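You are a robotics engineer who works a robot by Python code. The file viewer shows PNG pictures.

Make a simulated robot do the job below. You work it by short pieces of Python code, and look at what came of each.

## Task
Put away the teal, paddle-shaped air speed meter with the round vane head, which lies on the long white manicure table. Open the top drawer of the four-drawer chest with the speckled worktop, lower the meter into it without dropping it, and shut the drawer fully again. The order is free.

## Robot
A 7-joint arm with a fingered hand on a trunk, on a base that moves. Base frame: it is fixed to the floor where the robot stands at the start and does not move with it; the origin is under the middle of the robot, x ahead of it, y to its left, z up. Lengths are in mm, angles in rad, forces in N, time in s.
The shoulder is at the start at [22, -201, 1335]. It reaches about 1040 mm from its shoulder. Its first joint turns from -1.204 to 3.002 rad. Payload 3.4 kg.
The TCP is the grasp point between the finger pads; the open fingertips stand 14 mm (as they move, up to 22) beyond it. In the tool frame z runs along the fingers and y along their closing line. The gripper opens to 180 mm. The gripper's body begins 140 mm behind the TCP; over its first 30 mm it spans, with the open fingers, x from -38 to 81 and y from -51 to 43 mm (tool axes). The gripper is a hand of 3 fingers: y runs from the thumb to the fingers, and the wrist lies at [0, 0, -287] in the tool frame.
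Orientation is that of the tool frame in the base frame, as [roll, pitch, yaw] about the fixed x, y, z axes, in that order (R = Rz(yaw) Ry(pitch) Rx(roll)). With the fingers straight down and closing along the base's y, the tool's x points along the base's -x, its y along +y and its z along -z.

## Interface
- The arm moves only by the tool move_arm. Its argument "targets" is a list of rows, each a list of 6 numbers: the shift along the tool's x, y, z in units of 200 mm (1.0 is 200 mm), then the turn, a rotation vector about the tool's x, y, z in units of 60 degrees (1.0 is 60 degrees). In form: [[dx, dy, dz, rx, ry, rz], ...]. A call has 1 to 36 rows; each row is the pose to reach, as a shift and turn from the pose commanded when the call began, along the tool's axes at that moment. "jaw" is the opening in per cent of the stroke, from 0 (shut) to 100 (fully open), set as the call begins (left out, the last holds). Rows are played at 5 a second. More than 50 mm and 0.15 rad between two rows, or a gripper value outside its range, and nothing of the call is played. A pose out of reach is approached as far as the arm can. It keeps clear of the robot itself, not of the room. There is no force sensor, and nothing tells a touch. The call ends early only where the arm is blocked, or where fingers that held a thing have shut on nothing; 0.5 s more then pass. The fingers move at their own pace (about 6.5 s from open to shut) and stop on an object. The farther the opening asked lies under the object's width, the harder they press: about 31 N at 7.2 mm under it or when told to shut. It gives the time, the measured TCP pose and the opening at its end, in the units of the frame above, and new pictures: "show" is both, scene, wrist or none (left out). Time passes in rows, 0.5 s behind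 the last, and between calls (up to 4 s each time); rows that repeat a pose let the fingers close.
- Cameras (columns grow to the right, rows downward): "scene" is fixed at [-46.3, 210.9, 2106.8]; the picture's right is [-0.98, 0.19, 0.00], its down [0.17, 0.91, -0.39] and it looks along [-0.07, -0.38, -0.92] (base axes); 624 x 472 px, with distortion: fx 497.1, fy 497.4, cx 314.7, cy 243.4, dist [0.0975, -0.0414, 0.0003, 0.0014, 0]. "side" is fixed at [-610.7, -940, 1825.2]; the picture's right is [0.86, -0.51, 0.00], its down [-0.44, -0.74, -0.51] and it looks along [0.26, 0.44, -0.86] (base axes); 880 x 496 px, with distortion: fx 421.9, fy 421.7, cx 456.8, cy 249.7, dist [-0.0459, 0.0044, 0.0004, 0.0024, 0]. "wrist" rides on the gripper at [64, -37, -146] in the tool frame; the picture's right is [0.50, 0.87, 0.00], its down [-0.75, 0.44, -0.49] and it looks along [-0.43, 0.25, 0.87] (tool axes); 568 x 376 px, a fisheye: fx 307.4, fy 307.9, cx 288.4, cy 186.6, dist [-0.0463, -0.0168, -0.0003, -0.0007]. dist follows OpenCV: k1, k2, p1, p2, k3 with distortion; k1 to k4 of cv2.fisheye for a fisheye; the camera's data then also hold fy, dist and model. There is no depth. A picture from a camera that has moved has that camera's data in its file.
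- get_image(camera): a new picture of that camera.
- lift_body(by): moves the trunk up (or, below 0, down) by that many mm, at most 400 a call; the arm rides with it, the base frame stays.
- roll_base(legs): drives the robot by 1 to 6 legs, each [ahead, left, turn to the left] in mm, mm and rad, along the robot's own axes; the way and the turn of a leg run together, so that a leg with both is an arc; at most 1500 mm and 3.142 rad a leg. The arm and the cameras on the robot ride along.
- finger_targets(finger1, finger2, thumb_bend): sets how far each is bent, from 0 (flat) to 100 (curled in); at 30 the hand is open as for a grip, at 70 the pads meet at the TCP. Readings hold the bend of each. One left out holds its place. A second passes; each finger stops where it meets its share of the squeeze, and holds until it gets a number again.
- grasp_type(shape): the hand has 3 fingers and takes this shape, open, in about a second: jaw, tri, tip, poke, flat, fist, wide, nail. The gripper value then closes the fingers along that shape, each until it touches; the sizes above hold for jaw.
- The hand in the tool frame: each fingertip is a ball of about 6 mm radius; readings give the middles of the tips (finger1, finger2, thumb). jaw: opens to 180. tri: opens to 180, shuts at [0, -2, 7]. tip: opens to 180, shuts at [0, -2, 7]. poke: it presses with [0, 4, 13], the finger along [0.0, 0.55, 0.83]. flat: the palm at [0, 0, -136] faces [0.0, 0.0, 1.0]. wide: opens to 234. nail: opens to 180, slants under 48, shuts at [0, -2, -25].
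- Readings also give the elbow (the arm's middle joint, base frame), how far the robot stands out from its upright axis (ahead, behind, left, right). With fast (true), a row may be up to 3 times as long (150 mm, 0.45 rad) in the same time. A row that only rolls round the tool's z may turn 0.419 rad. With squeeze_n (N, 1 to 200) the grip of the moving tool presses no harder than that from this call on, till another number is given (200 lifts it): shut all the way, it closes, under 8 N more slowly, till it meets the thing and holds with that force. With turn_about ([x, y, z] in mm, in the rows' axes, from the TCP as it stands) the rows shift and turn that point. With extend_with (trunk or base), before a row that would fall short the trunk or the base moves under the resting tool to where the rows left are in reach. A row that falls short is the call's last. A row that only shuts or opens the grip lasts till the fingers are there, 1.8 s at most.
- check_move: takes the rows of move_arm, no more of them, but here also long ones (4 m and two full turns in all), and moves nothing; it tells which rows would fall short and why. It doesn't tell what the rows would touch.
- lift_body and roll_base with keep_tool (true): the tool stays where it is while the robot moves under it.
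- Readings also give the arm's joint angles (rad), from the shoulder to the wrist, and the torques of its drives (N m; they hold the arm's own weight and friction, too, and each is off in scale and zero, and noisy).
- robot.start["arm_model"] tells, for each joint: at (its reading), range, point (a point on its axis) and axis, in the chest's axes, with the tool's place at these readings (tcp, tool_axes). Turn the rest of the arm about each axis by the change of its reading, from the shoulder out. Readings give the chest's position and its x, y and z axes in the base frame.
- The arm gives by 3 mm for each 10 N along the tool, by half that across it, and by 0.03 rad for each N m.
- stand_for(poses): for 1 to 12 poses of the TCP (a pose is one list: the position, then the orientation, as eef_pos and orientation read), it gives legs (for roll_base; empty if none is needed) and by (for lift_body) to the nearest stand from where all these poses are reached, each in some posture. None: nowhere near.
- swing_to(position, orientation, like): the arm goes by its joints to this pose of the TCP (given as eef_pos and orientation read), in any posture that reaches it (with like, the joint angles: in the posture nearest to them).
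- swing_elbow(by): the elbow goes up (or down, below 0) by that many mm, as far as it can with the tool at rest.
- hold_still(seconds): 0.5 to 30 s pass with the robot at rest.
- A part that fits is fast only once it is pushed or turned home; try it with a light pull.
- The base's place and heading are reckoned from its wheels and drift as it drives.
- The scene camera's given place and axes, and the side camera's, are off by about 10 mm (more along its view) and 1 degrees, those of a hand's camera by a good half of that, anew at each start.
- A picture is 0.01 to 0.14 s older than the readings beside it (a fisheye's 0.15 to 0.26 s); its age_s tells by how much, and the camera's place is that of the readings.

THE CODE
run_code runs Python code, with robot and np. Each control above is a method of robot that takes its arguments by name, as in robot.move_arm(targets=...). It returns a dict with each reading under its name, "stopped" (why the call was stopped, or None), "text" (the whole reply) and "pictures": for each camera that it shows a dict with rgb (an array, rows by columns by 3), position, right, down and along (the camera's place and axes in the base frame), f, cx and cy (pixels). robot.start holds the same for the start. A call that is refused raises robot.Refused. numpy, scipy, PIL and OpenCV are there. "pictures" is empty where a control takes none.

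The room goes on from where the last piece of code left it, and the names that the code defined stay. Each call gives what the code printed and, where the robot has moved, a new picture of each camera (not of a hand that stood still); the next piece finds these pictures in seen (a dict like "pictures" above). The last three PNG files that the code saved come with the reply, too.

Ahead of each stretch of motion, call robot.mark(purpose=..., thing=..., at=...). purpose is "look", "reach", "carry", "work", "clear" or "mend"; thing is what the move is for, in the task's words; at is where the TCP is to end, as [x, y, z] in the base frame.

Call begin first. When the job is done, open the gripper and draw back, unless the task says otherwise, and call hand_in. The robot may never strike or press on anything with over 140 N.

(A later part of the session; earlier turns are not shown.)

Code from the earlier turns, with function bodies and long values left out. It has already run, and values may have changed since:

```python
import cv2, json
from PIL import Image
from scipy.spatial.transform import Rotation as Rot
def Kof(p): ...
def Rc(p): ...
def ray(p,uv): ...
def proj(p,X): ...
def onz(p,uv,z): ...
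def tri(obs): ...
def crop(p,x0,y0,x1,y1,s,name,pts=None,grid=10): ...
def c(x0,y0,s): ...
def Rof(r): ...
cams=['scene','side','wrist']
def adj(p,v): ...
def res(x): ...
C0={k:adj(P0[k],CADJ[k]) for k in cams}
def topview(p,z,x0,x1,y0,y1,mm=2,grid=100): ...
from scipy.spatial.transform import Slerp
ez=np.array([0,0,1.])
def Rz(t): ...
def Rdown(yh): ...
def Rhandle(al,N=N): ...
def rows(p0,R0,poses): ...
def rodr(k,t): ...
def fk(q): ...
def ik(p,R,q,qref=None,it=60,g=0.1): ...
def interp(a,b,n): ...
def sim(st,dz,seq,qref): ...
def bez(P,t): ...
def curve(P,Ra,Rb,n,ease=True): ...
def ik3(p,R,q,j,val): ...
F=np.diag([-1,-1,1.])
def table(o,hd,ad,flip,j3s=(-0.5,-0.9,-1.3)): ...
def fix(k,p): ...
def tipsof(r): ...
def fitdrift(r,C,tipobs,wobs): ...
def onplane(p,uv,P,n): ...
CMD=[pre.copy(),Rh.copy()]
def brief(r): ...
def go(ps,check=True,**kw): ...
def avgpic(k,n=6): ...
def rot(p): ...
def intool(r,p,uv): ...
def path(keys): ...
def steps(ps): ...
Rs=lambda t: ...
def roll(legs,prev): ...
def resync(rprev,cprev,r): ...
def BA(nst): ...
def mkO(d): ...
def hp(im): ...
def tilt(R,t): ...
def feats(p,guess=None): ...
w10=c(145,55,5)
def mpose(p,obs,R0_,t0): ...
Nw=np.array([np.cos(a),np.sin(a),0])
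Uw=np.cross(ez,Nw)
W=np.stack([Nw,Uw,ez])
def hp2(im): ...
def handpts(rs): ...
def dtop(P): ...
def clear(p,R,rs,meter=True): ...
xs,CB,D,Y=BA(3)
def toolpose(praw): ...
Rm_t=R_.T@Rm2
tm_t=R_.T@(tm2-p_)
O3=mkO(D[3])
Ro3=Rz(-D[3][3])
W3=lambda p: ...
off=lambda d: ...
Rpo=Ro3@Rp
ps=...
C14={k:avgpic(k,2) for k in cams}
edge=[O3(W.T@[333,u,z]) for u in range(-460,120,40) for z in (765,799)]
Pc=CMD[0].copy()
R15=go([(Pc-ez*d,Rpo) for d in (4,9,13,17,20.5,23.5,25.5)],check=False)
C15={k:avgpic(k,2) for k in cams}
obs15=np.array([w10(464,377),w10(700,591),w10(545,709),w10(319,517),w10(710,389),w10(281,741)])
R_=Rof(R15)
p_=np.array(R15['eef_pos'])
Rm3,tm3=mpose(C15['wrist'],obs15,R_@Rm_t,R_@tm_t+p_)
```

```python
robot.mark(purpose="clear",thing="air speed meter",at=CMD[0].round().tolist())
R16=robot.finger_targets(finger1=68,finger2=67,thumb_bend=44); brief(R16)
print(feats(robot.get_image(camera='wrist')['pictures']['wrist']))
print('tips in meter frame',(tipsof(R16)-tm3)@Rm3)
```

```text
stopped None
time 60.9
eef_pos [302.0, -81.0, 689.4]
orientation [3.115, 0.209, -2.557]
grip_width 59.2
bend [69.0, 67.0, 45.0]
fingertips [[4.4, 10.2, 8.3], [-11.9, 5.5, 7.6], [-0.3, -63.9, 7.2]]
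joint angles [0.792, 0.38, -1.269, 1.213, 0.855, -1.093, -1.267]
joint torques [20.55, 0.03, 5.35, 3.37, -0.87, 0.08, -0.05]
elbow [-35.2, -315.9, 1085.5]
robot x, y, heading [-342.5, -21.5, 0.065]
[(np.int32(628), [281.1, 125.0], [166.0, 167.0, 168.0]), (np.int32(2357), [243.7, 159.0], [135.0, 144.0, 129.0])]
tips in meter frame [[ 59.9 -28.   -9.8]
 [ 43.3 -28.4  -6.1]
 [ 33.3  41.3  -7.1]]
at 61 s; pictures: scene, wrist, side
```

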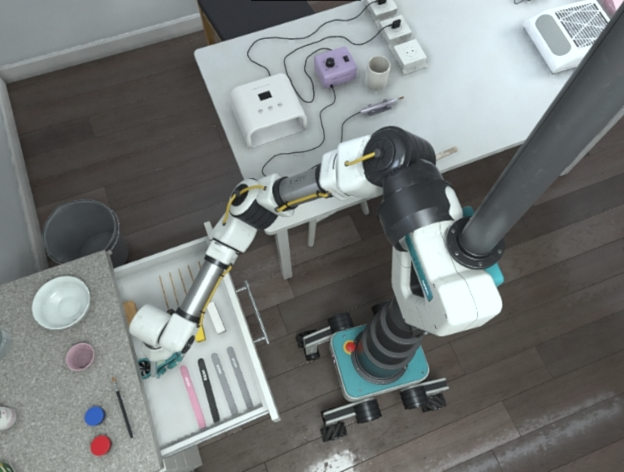

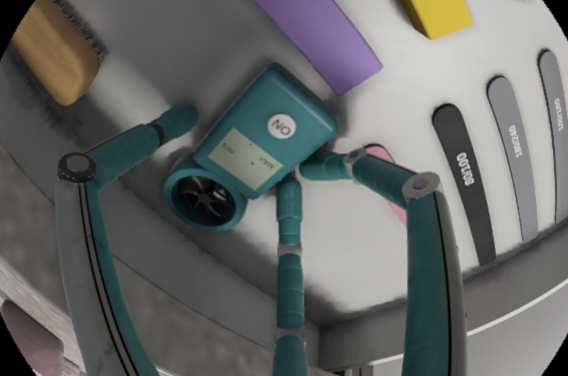

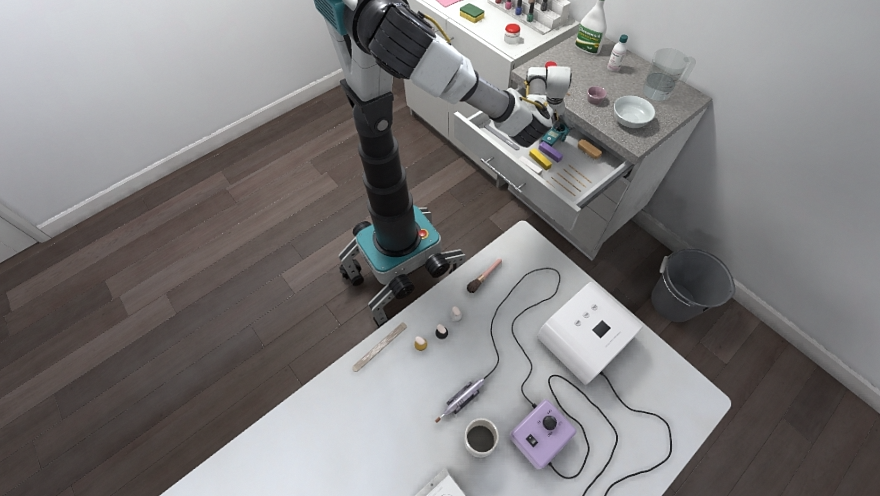

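```python
def dbox(Q,lo,hi): return np.linalg.norm(np.maximum(np.maximum(np.array(lo)-Q,Q-np.array(hi)),0),axis=1)
def clear2(p,R,rs,op):
    hp_=handpts(rs); Q=(hp_[:,:3]@(Ro3.T@R).T+W3(p))@W.T; f=364.6-op
    return [round(float((dbox(Q,lo,hi)-hp_[:,3]).min()),1) for lo,hi in (([333,-477,764],[800,117,800]),([f,-478,641],[f+18,117,759]),([f-45,-280,694.5],[f-35,-79,704.5]))]
Rpush=Ro3@Rhandle(np.radians(28),Nw)@F
tip_t=np.array(R16['fingertips'][0])
def pushpose(nfront): return O3(W.T@np.array([nfront-6,-175,704]))-Rpush@tip_t
Pc0=pushpose(39.6); Pc1=pushpose(364.6)
No=Ro3@Nw; Uo=Ro3@Uw; Ow=lambda n,u,z:O3(W.T@np.array([n,u,z],float))
sl=Slerp([0,1],Rot.from_matrix([CMD[1],Rpush])); Rs=lambda t:sl(t).as_matrix()
zt,yt=Rpush[:,2],Rpush[:,1]
ps=path([(0,CMD[0],CMD[1]),(1,CMD[0]+5*ez+1*Uo-1*No,CMD[1]),(3,CMD[0]+38*ez+3*Uo-12*No,CMD[1]),(6,Ow(228,-145,790),Rs(.1)),(11,Ow(130,-165,825),Rs(.38)),(16,Ow(40,-180,825),Rs(.66)),(21,Ow(-10,-180,780),Rs(.93)),(24,Ow(-12,-179.4,728),Rpush),(27,Pc0-8*zt+2*yt,Rpush)])
rs=[11,13,64]
q=np.array(R16['joint angles']); Tc=np.array(R16['chest axes']).T; oc=np.array(R16['chest position'])
for p,R in ps+[(Pc0,Rpush),((Pc0+Pc1)/2,Rpush),(Pc1,Rpush)]:
    q,e=ik(Tc.T@(p-oc),Tc.T@R,q); print(W@W3(p),clear2(p,R,rs,325),q.round(2).tolist(),round(e,3))
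print(clear2(Pc1,Rpush,rs,0),steps(ps))
print(robot.check_move(targets=rows(CMD[0],CMD[1],ps+[(Pc0,Rpush),(Pc1+8*No,Rpush)]))['text'])
```

```text
[ 285.5 -138.5  693. ] [13.8, 148.8, 205.2] [0.79, 0.39, -1.26, 1.22, 0.86, -1.09, -1.28] 0.0
[ 281.5 -137.7  706.7] [17.8, 144.8, 204.2] [0.79, 0.41, -1.26, 1.28, 0.86, -1.12, -1.25] 0.0
[ 274.5 -136.5  726. ] [24.8, 138.7, 203.1] [0.8, 0.45, -1.25, 1.37, 0.85, -1.17, -1.21] 0.0
[ 262.8 -137.3  748.3] [38.7, 131.1, 200.5] [0.78, 0.51, -1.23, 1.49, 0.85, -1.2, -1.15] 0.0
[ 246.  -141.   772.6] [56.0, 123.4, 197.0] [0.75, 0.58, -1.19, 1.63, 0.83, -1.22, -1.05] 0.0
[ 228. -145.  790.] [78.0, 116.6, 192.2] [0.7, 0.66, -1.14, 1.75, 0.81, -1.21, -0.95] 0.0
[ 209.8 -148.6  800.7] [100.4, 109.4, 185.4] [0.64, 0.72, -1.11, 1.85, 0.78, -1.18, -0.84] 0.0
[ 190.2 -152.7  810.2] [121.1, 103.5, 179.1] [0.56, 0.78, -1.06, 1.95, 0.74, -1.13, -0.73] 0.0
[ 169.8 -157.1  818. ] [141.7, 96.9, 172.4] [0.46, 0.85, -1.02, 2.04, 0.67, -1.07, -0.6] 0.0
[ 149.5 -161.2  823.1] [162.0, 86.4, 159.4] [0.35, 0.9, -0.97, 2.11, 0.58, -1.0, -0.46] 0.0
[ 130. -165.  825.] [181.2, 64.0, 138.4] [0.23, 0.94, -0.92, 2.16, 0.47, -0.92, -0.32] 0.0
[ 110.7 -168.7  825. ] [200.2, 42.4, 118.0] [0.09, 0.97, -0.86, 2.2, 0.35, -0.85, -0.19] 0.0
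[  91.  -172.5  825. ] [219.7, 23.2, 98.9] [-0.06, 0.97, -0.78, 2.22, 0.21, -0.77, -0.05] 0.0
[  71.9 -176.   825. ] [238.7, 13.9, 82.7] [-0.22, 0.96, -0.69, 2.24, 0.07, -0.71, 0.08] 0.0
[  54.6 -178.7  825. ] [256.1, 11.4, 70.7] [-0.37, 0.9, -0.6, 2.24, -0.06, -0.65, 0.19] 0.0
[  40. -180.  825.] [270.9, 18.8, 63.3] [-0.5, 0.82, -0.51, 2.24, -0.17, -0.6, 0.26] 0.0
[  26.8 -180.4  822.3] [284.3, 29.6, 56.7] [-0.6, 0.71, -0.43, 2.22, -0.27, -0.53, 0.32] 0.0
[  13.8 -180.5  815. ] [297.5, 42.0, 47.2] [-0.69, 0.57, -0.36, 2.19, -0.35, -0.45, 0.36] 0.0
[   2.3 -180.4  804.6] [309.3, 45.1, 38.0] [-0.75, 0.42, -0.3, 2.14, -0.42, -0.35, 0.38] 0.0
[  -6.1 -180.2  792.5] [318.4, 40.8, 30.8] [-0.79, 0.28, -0.25, 2.08, -0.46, -0.26, 0.4] 0.0
[ -10. -180.  780.] [323.0, 36.3, 24.9] [-0.8, 0.18, -0.21, 2.03, -0.48, -0.19, 0.4] 0.0
[ -11.1 -179.8  763.5] [324.6, 31.8, 21.0] [-0.79, 0.09, -0.18, 1.97, -0.49, -0.11, 0.39] 0.0
[ -11.8 -179.6  743.6] [326.3, 32.4, 22.8] [-0.77, 0.01, -0.14, 1.89, -0.49, -0.04, 0.38] 0.0
[ -12.  -179.4  728. ] [327.9, 32.9, 15.6] [-0.75, -0.03, -0.12, 1.83, -0.48, 0.0, 0.37] 0.0
[  -8.  -179.3  717.8] [325.2, 28.9, 5.3] [-0.73, -0.04, -0.11, 1.79, -0.48, 0.02, 0.36] 0.0
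[   2.  -179.3  709.5] [316.4, 18.8, -0.5] [-0.7, -0.04, -0.11, 1.76, -0.48, 0.02, 0.36] 0.0
[  15.4 -179.4  704.4] [304.2, 5.5, 5.6] [-0.66, -0.04, -0.11, 1.73, -0.47, 0.01, 0.36] 0.0
[  21.5 -179.4  698.9] [299.2, -0.6, 6.2] [-0.64, -0.05, -0.11, 1.71, -0.47, 0.01, 0.35] 0.0
[ 184.  -179.4  698.9] [143.7, -37.7, 21.7] [-0.26, -0.02, -0.17, 1.49, -0.44, -0.16, 0.4] 0.0
[ 346.5 -179.4  698.9] [16.6, 92.2, 157.6] [0.17, -0.09, -0.14, 1.05, -0.41, -0.15, 0.37] 0.0
[16.6, -0.6, 6.2] (np.float64(29.778169152642015), 0.12592735715818024)
every row is in reach
fingertips at the last pose, as now bent (base frame): [[387.0, -102.0, 703.0], [387.0, -117.0, 700.0], [352.0, -112.0, 638.0]]
at 61 s; pictures: scene, wrist, side
```

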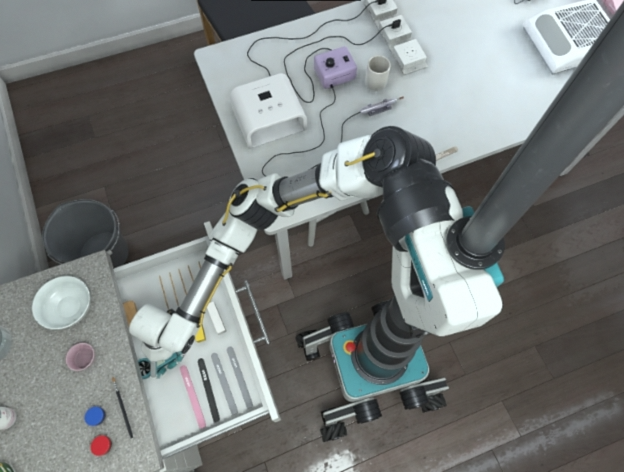

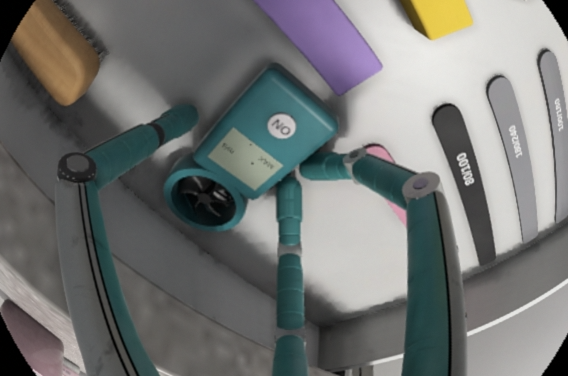

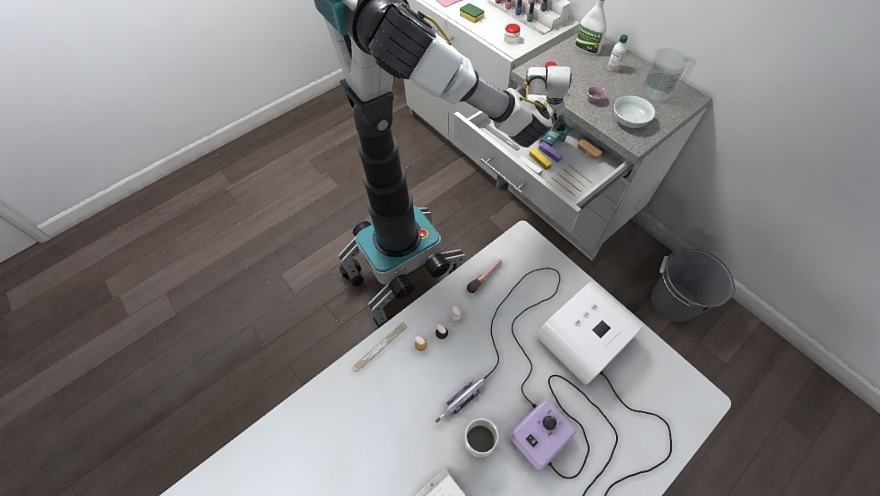

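```python
def pushpose(nfront,ad,z=710):
    R=Ro3@Rhandle(np.radians(ad),Nw)@F; return Ow(nfront-6,-175,z)-R@tip_t,R
Pc0,Rpush=pushpose(39.6,40); Pc1,Rpush1=pushpose(364.6,30)
sl=Slerp([0,1],Rot.from_matrix([CMD[1],Rpush])); Rs=lambda t:sl(t).as_matrix()
zt,yt=Rpush[:,2],Rpush[:,1]
ps=path([(0,CMD[0],CMD[1]),(1,CMD[0]+5*ez+1*Uo-1*No,CMD[1]),(3,CMD[0]+38*ez+3*Uo-12*No,CMD[1]),(6,Ow(228,-145,790),Rs(.12)),(11,Ow(130,-165,828),Rs(.42)),(16,Ow(40,-180,826),Rs(.72)),(20,Ow(-3,-180,785),Rs(.94)),(23,Ow(-3,-179.4,740),Rpush),(26,Pc0-9*zt+1*yt,Rpush)])
q=np.array(R16['joint angles'])
for p,R in ps+[(Pc0,Rpush),pushpose(200,35),(Pc1,Rpush1)]:
    q,e=ik(Tc.T@(p-oc),Tc.T@R,q); print(W@W3(p),clear2(p,R,rs,325),q.round(2).tolist(),round(e,3))
print(clear2(Pc1,Rpush1,rs,0),steps(ps))
print(robot.check_move(targets=rows(CMD[0],CMD[1],ps+[(Pc0,Rpush),(Pc1+8*No,Rpush1)]))['text'])
```

```text
[ 285.5 -138.5  693. ] [13.8, 148.8, 205.2] [0.79, 0.39, -1.26, 1.22, 0.86, -1.09, -1.28] 0.0
[ 281.5 -137.7  706.7] [17.8, 144.8, 204.2] [0.79, 0.41, -1.26, 1.28, 0.86, -1.12, -1.25] 0.0
[ 274.5 -136.5  726. ] [24.8, 138.7, 203.1] [0.8, 0.45, -1.25, 1.37, 0.85, -1.17, -1.21] 0.0
[ 262.8 -137.3  748.2] [39.2, 131.2, 200.5] [0.78, 0.51, -1.22, 1.48, 0.85, -1.21, -1.14] 0.0
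[ 246.  -141.   772.3] [57.6, 123.7, 197.3] [0.74, 0.58, -1.18, 1.63, 0.83, -1.23, -1.02] 0.0
[ 228. -145.  790.] [80.7, 117.6, 193.2] [0.69, 0.65, -1.14, 1.75, 0.8, -1.23, -0.9] 0.0
[ 209.8 -148.6  801.4] [99.9, 111.8, 187.8] [0.63, 0.71, -1.1, 1.85, 0.77, -1.21, -0.78] 0.0
[ 190.2 -152.7  811.8] [120.5, 107.1, 182.9] [0.56, 0.77, -1.06, 1.95, 0.72, -1.18, -0.65] 0.0
[ 169.8 -157.1  820.2] [141.4, 101.3, 177.1] [0.47, 0.82, -1.01, 2.04, 0.66, -1.14, -0.51] 0.0
[ 149.5 -161.2  825.9] [161.9, 82.5, 155.9] [0.37, 0.87, -0.97, 2.12, 0.57, -1.09, -0.36] 0.0
[ 130. -165.  828.] [181.1, 60.1, 135.2] [0.26, 0.91, -0.92, 2.18, 0.48, -1.04, -0.22] 0.0
[ 110.8 -168.7  827.9] [200.0, 39.1, 115.1] [0.14, 0.93, -0.88, 2.22, 0.37, -0.99, -0.08] 0.0
[  91.2 -172.5  827.7] [219.4, 23.2, 96.8] [0.01, 0.94, -0.82, 2.26, 0.24, -0.94, 0.06] 0.0
[  72.2 -176.   827.3] [238.4, 18.1, 82.0] [-0.12, 0.94, -0.76, 2.28, 0.11, -0.9, 0.2] 0.0
[  54.9 -178.7  826.7] [255.9, 19.1, 71.7] [-0.26, 0.91, -0.69, 2.29, -0.01, -0.86, 0.32] 0.0
[  40. -180.  826.] [271.1, 29.3, 66.1] [-0.37, 0.86, -0.63, 2.3, -0.13, -0.84, 0.43] 0.0
[  25.8 -180.3  821.4] [285.5, 41.3, 59.3] [-0.48, 0.78, -0.57, 2.29, -0.24, -0.8, 0.52] 0.0
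[  11.9 -180.3  811.2] [299.6, 45.0, 50.0] [-0.58, 0.68, -0.51, 2.25, -0.35, -0.74, 0.6] 0.0
[   1.3 -180.1  798.2] [310.9, 38.9, 42.0] [-0.65, 0.57, -0.46, 2.2, -0.45, -0.68, 0.67] 0.0
[  -3. -180.  785.] [315.8, 32.2, 34.6] [-0.68, 0.48, -0.43, 2.15, -0.51, -0.62, 0.71] 0.0
[  -3.  -179.9  770.3] [316.4, 25.1, 26.7] [-0.68, 0.41, -0.4, 2.1, -0.55, -0.57, 0.74] 0.0
[  -3.  -179.7  753.8] [317.0, 23.4, 24.1] [-0.68, 0.35, -0.38, 2.04, -0.59, -0.52, 0.77] 0.0
[  -3.  -179.4  740. ] [317.8, 23.6, 24.8] [-0.68, 0.31, -0.36, 1.99, -0.61, -0.48, 0.79] 0.0
[  -0.4 -179.2  729.6] [316.1, 21.0, 15.6] [-0.67, 0.29, -0.35, 1.95, -0.62, -0.45, 0.79] 0.0
[   6.1 -179.3  720.8] [310.8, 14.5, 9.6] [-0.64, 0.28, -0.35, 1.92, -0.62, -0.44, 0.79] 0.0
[  14.4 -179.4  714.1] [303.5, 6.1, 11.3] [-0.62, 0.28, -0.36, 1.89, -0.61, -0.44, 0.79] 0.0
[  20.7 -179.4  707.5] [298.4, -0.1, 13.1] [-0.6, 0.27, -0.36, 1.86, -0.61, -0.43, 0.79] 0.0
[ 181.4 -179.4  706.4] [143.4, -18.1, 44.2] [-0.21, 0.22, -0.42, 1.58, -0.53, -0.43, 0.77] 0.0
[ 346.3 -179.4  705.3] [10.6, 96.9, 164.6] [0.18, 0.04, -0.33, 1.06, -0.6, -0.22, 0.77] 0.0
[10.6, -0.5, 10.9] (np.float64(29.658065398522897), 0.12900338808607897)
every row is in reach
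fingertips at the last pose, as now bent (base frame): [[387.0, -102.0, 709.0], [387.0, -117.0, 706.0], [350.0, -113.0, 646.0]]
at 61 s; pictures: scene, wrist, side
```

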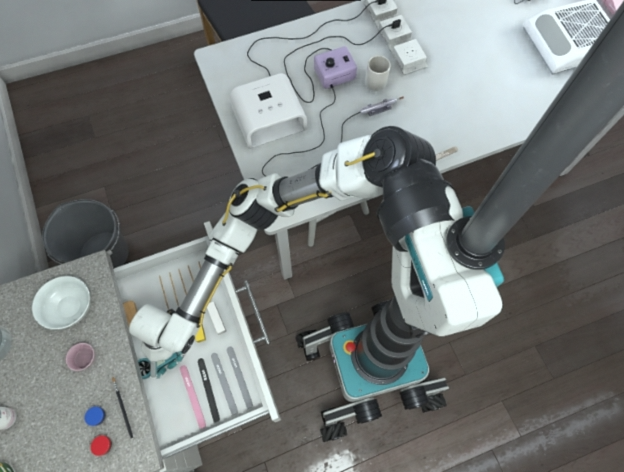

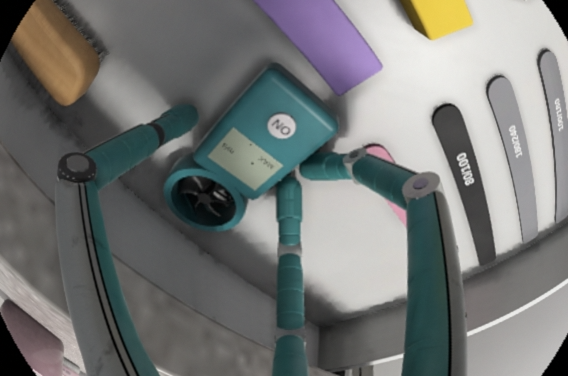

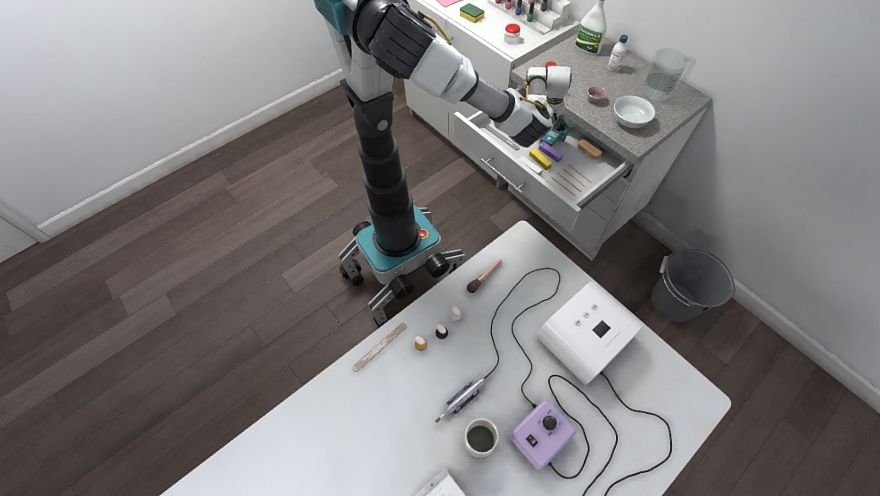

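```python
robot.mark(purpose="reach",thing="top drawer",at=Pc0.round().tolist())
R17=go(ps,check=False)
C17={k:avgpic(k,2) for k in cams}
crop(C17['scene'],110,230,330,460,5,'a.png')
```

```text
stopped None
time 67.3
eef_pos [41.3, -168.1, 713.9]
orientation [2.264, -0.003, 1.75]
grip_width 56.0
bend [68.0, 67.0, 45.0]
fingertips [[10.0, 4.7, 6.7], [-11.9, 5.5, 7.6], [-0.1, -64.2, 6.7]]
joint angles [-0.616, 0.262, -0.356, 1.888, -0.618, -0.443, 0.775]
joint torques [-2.69, 1.04, 0.16, 7.56, -0.83, 0.36, -0.06]
elbow [-496.7, -320.7, 1014.8]
robot x, y, heading [-342.5, -21.5, 0.065]
["joints allow a turn about the tool's z of: [2.269, -5.061]"]
err [-1.  -0.7  0.4]
at 67 s; pictures: scene, wrist, side, a.png
```

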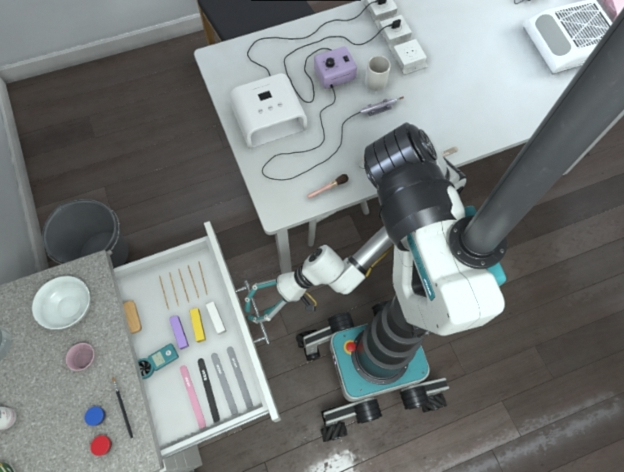

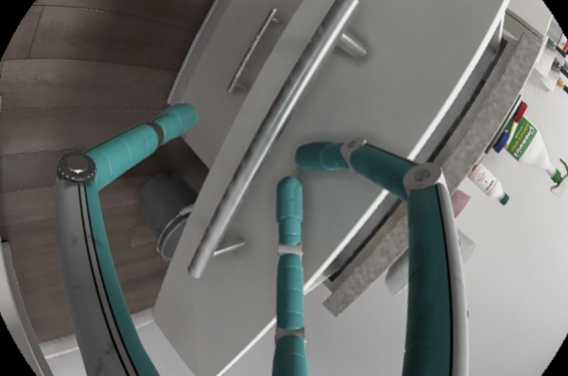

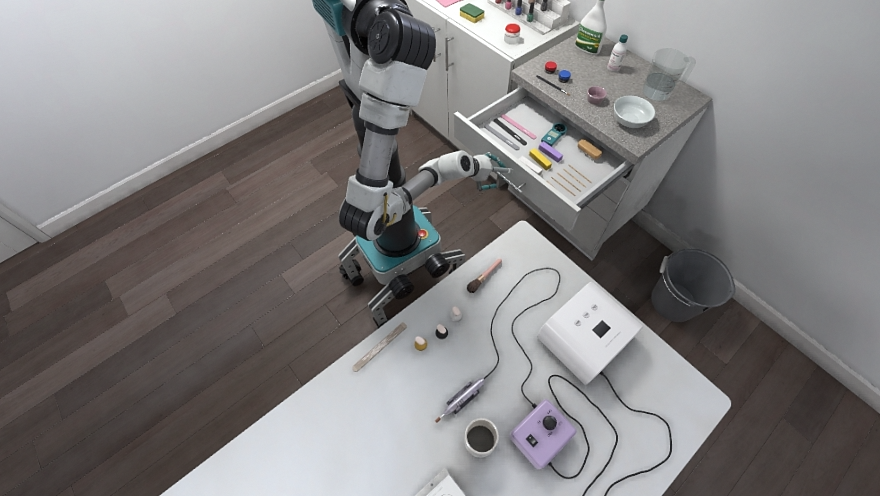

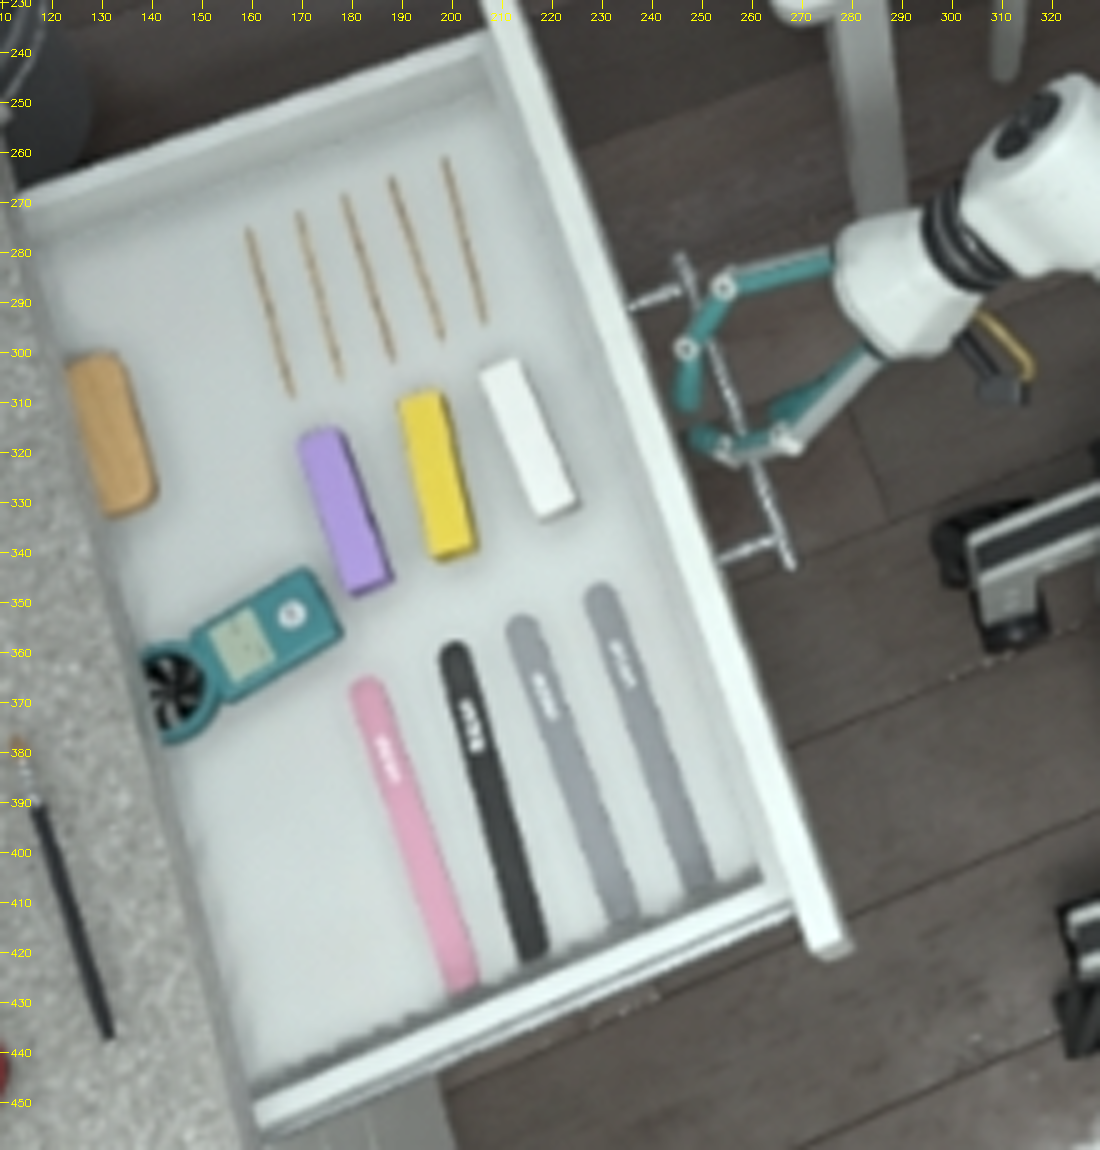

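```python
tip_t=np.array([4.4,5.1,7.1])
ts=np.linspace(0,1,29)[1:]; ts=.12*ts+.88*(3*ts**2-2*ts**3)
Pa=pushpose(36,40,707)
ps=[((CMD[0]+Pa[0])/2,Rpush),Pa]+[pushpose(36+(367-36)*t,40-10*min(1,t*1.15),707) for t in ts]
print(steps(ps),clear2(*ps[-1],[11,13,64],0))
robot.mark(purpose="work",thing="top drawer",at=ps[-1][0].round().tolist())
R18=go(ps,squeeze_n=35)
print('lag',(CMD[0]-R18['eef_pos'])@No)
C18={k:avgpic(k,3) for k in cams}
def two(k,box,s,name,Cs):
    x0,y0,x1,y1=box; Image.fromarray(np.hstack([cv2.resize(C[k]['rgb'][y0:y1,x0:x1],None,fx=s,fy=s,interpolation=cv2.INTER_CUBIC) for C in Cs])).save(name)
two('scene',(100,255,200,420),7,'a.png',(C0,C18)); two('side',(535,105,650,215),6,'b.png',(C0,C18))
```

```text
(np.float64(16.999286078936947), 0.01030628372255473) [5.4, -6.5, 15.9]
every row is in reach
stopped None
time 74.0
eef_pos [370.7, -109.0, 702.7]
orientation [2.097, 0.003, 1.75]
grip_width 52.3
bend [69.0, 68.0, 45.0]
fingertips [[10.7, 1.9, 5.9], [-12.7, 1.0, 7.4], [-0.1, -64.2, 6.7]]
joint angles [0.187, 0.023, -0.314, 1.054, -0.583, -0.229, 0.73]
joint torques [17.34, -3.21, 0.01, 9.72, -0.99, 1.27, -0.01]
elbow [-208.4, -211.1, 964.1]
robot x, y, heading [-342.5, -21.5, 0.065]
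["joints allow a turn about the tool's z of: [3.84, -5.76]"]
err [-3.9 -2.9 -2.8]
lag 4.324649565918667
at 74 s; pictures: scene, wrist, side, a.png, b.png
```

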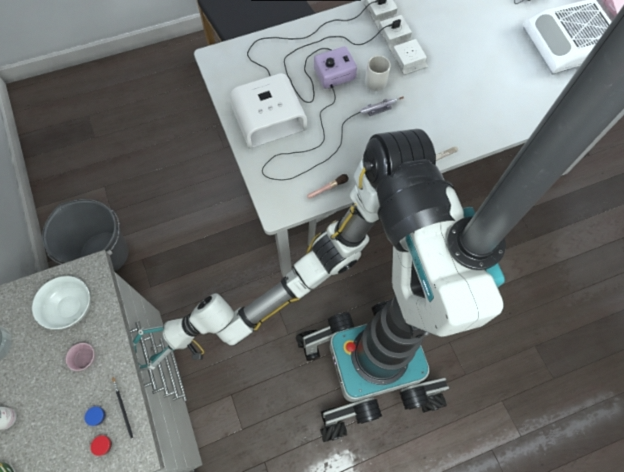

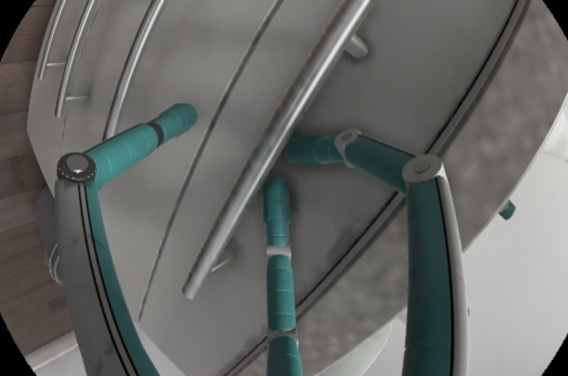

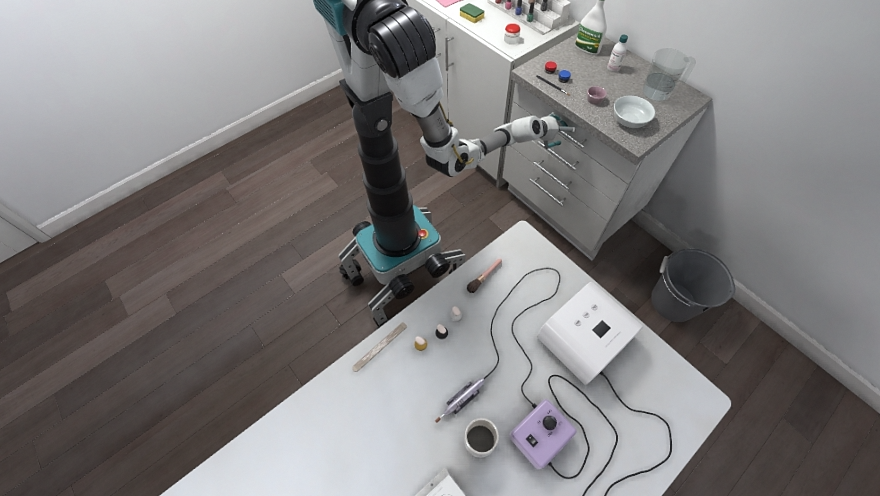

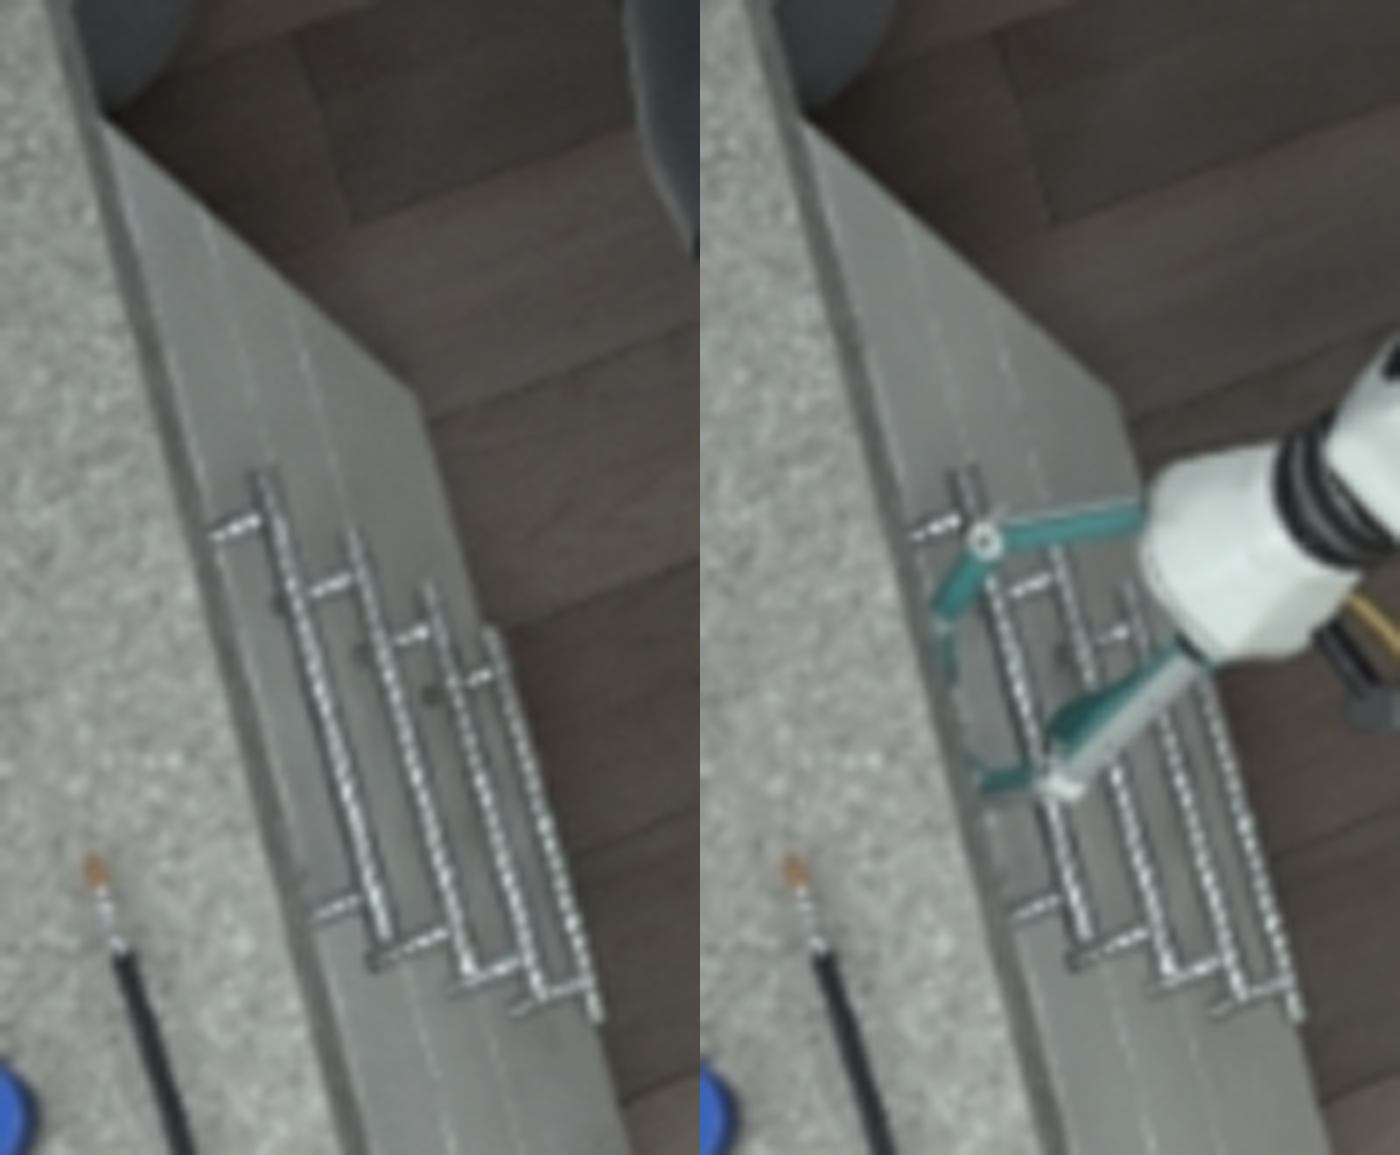

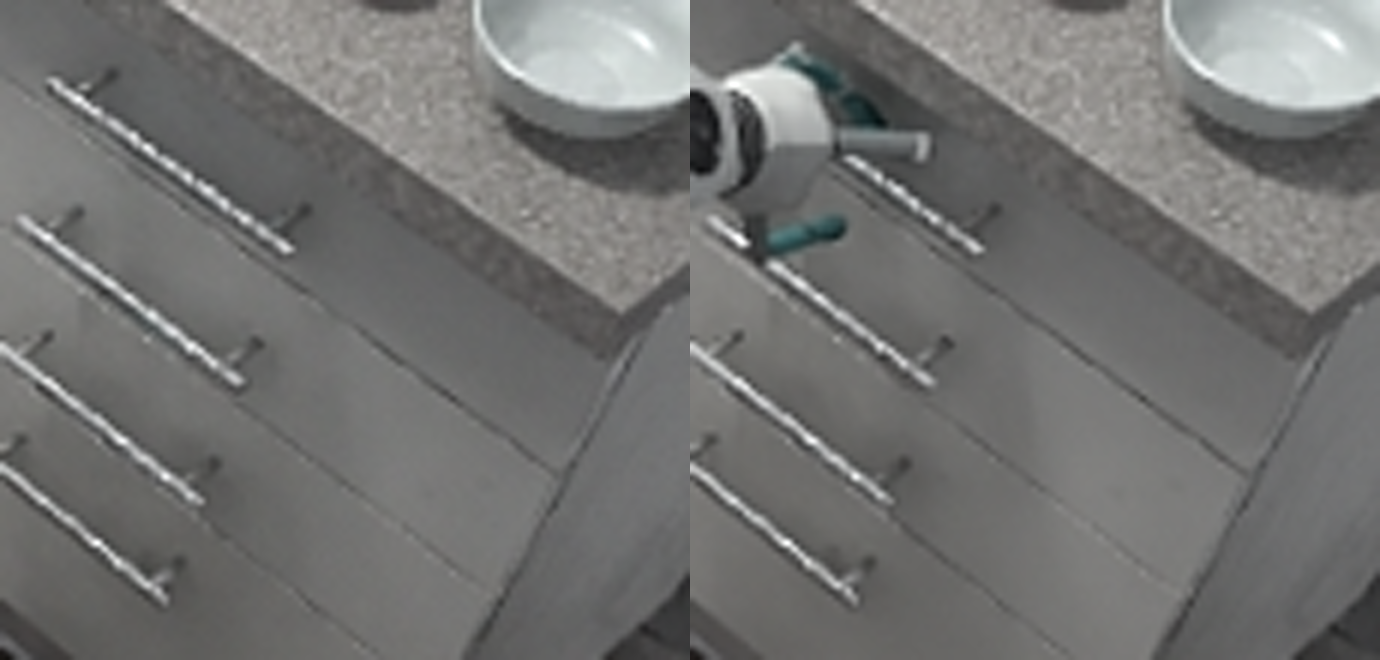

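```python
Pe=CMD[0].copy(); Re=CMD[1].copy()
ps=path([(0,Pe,Re),(1,Pe-9*No+3*ez,Re),(2,Pe-20*No+13*ez,Re),(4,Pe-46*No+29*ez,Re),(10,Pe-135*No+80*ez,Re),(16,Pe-185*No+110*ez,Re)])
for i,(p,R) in enumerate(ps[:7]): print(clear2(p,R,[12+3*(i+2),13+3*(i+2),64+3*(i+2)],0))
robot.mark(purpose="clear",thing="top drawer",at=ps[-1][0].round().tolist())
R19=go(ps,jaw=100)
```

```text
[8.9, 1.0, 14.2]
[9.6, 11.2, 15.1]
[12.0, 23.0, 20.3]
[14.6, 35.7, 29.3]
[19.9, 49.6, 41.3]
[33.2, 64.9, 56.6]
[48.7, 81.6, 73.4]
every row is in reach
stopped None
time 78.4
eef_pos [190.8, -141.4, 815.7]
orientation [2.095, 0.001, 1.753]
grip_width 179.2
bend [30.0, 30.0, 31.0]
fingertips [[83.9, 48.9, 6.7], [-82.6, 48.5, 7.4], [0.0, -96.6, 7.1]]
joint angles [-0.293, 0.311, -0.449, 1.916, -0.504, -0.599, 0.754]
joint torques [3.08, 0.61, 0.97, 8.76, -1.04, 0.36, 0.06]
elbow [-385.6, -329.5, 976.3]
robot x, y, heading [-342.6, -21.5, 0.065]
["joints allow a turn about the tool's z of: [1.571, -5.411]"]
err [-1.8 -1.8  0.2]
at 78 s; pictures: scene, wrist, side
```

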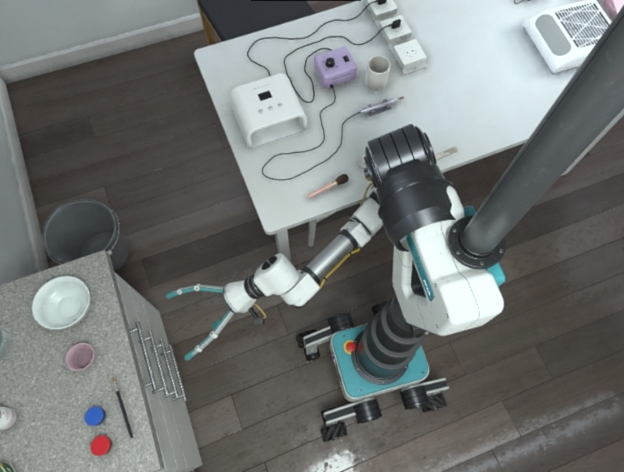

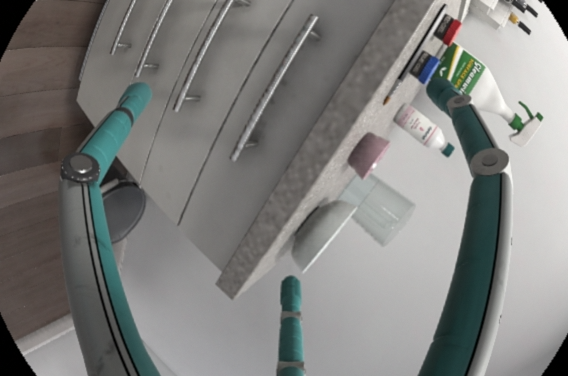

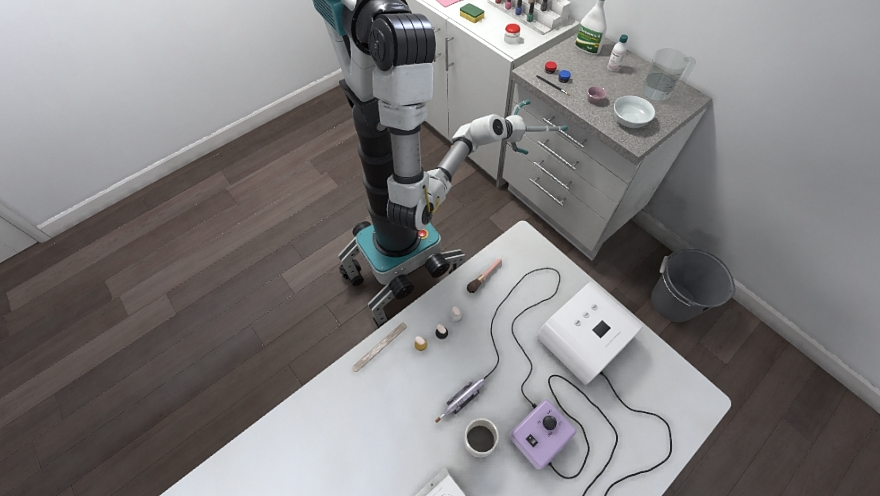

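```python
C19={k:avgpic(k,3) for k in cams}
two('scene',(100,255,200,420),7,'a.png',(C0,C19))
g=lambda C,k:cv2.cvtColor(C[k]['rgb'],cv2.COLOR_RGB2GRAY).astype(np.float32)
A,Bb=g(C0,'side'),g(C19,'side'); Bb*=np.median(A/(Bb+1e-3))
Image.fromarray(np.clip(np.abs(A-Bb)*4,0,255).astype(np.uint8)).resize((1320,744)).save('b.png')
for k,(x0,y0,x1,y1) in (('scene',(126,317,144,336)),('side',(572,136,590,150))):
    _,w=cv2.findTransformECC(g(C0,k)[y0:y1,x0:x1],g(C19,k)[y0:y1,x0:x1],np.eye(2,3,dtype=np.float32),cv2.MOTION_TRANSLATION); print(k,'handle shift px',w[:,2].round(2).tolist())
```

```text
scene handle shift px [0.15000000596046448, 0.019999999552965164]
side handle shift px [-0.019999999552965164, -0.09000000357627869]
at 78 s; pictures: a.png, b.png
```

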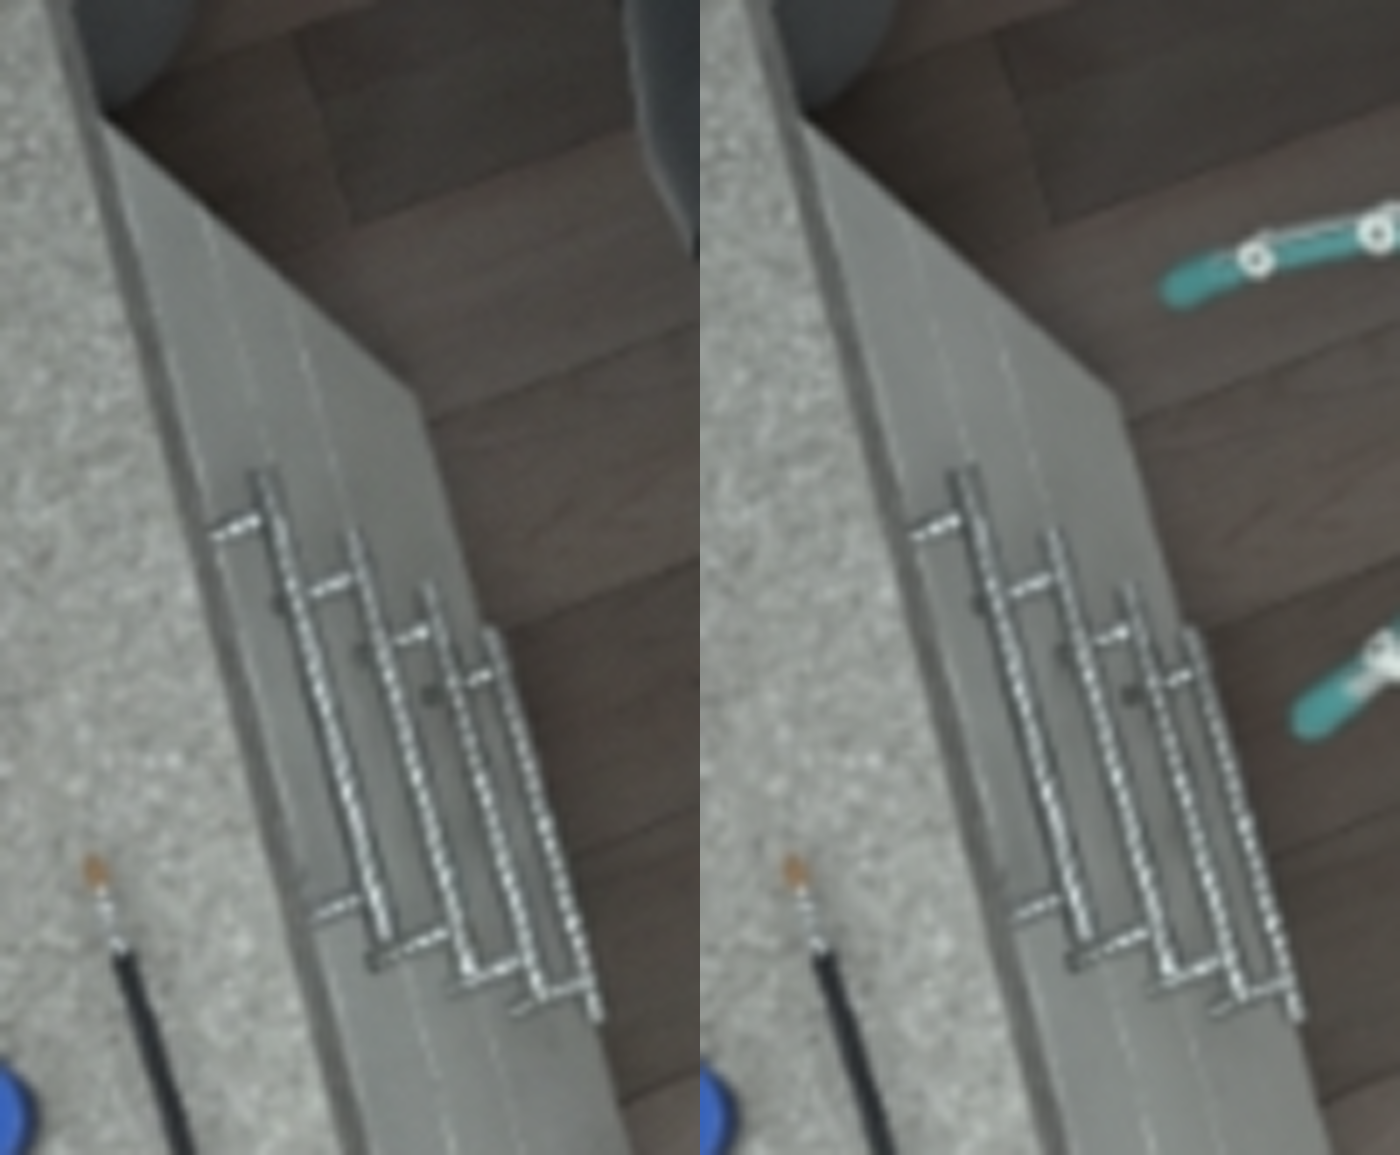

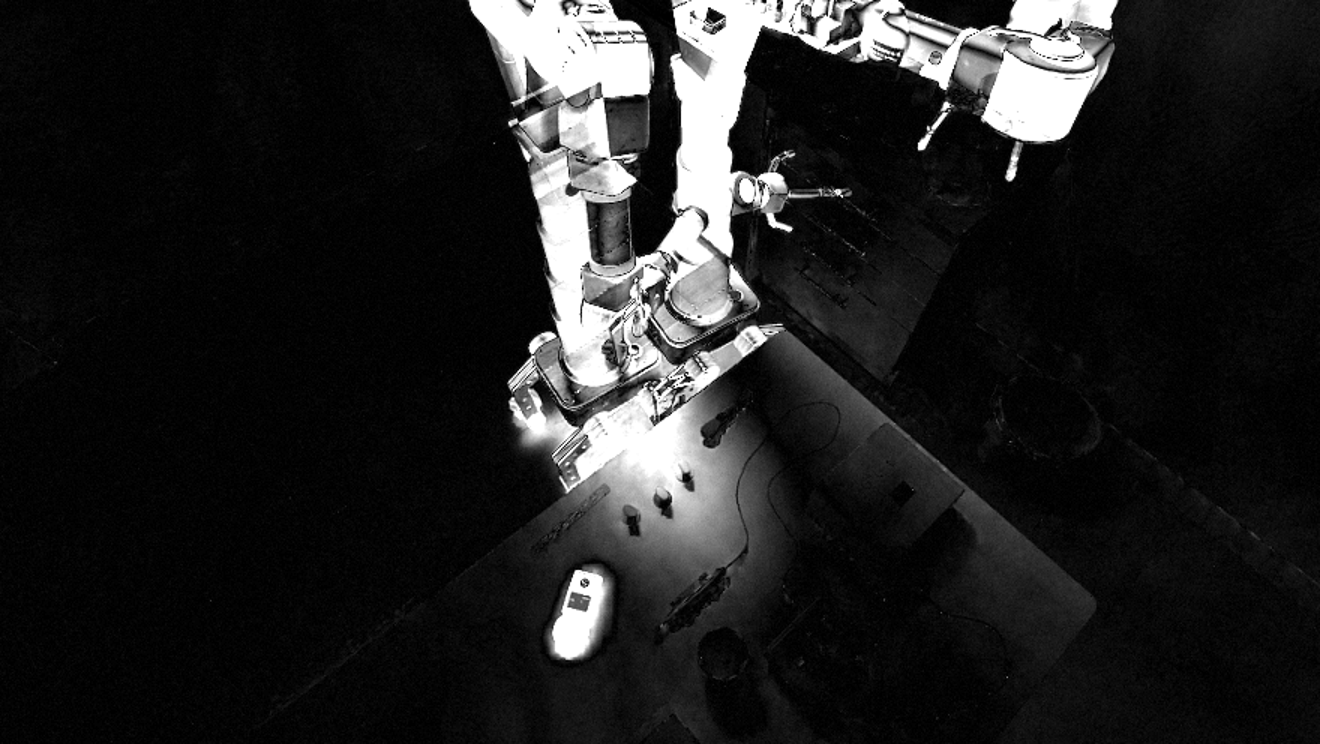

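Request:
hand_in()

```text
Handed in.
```

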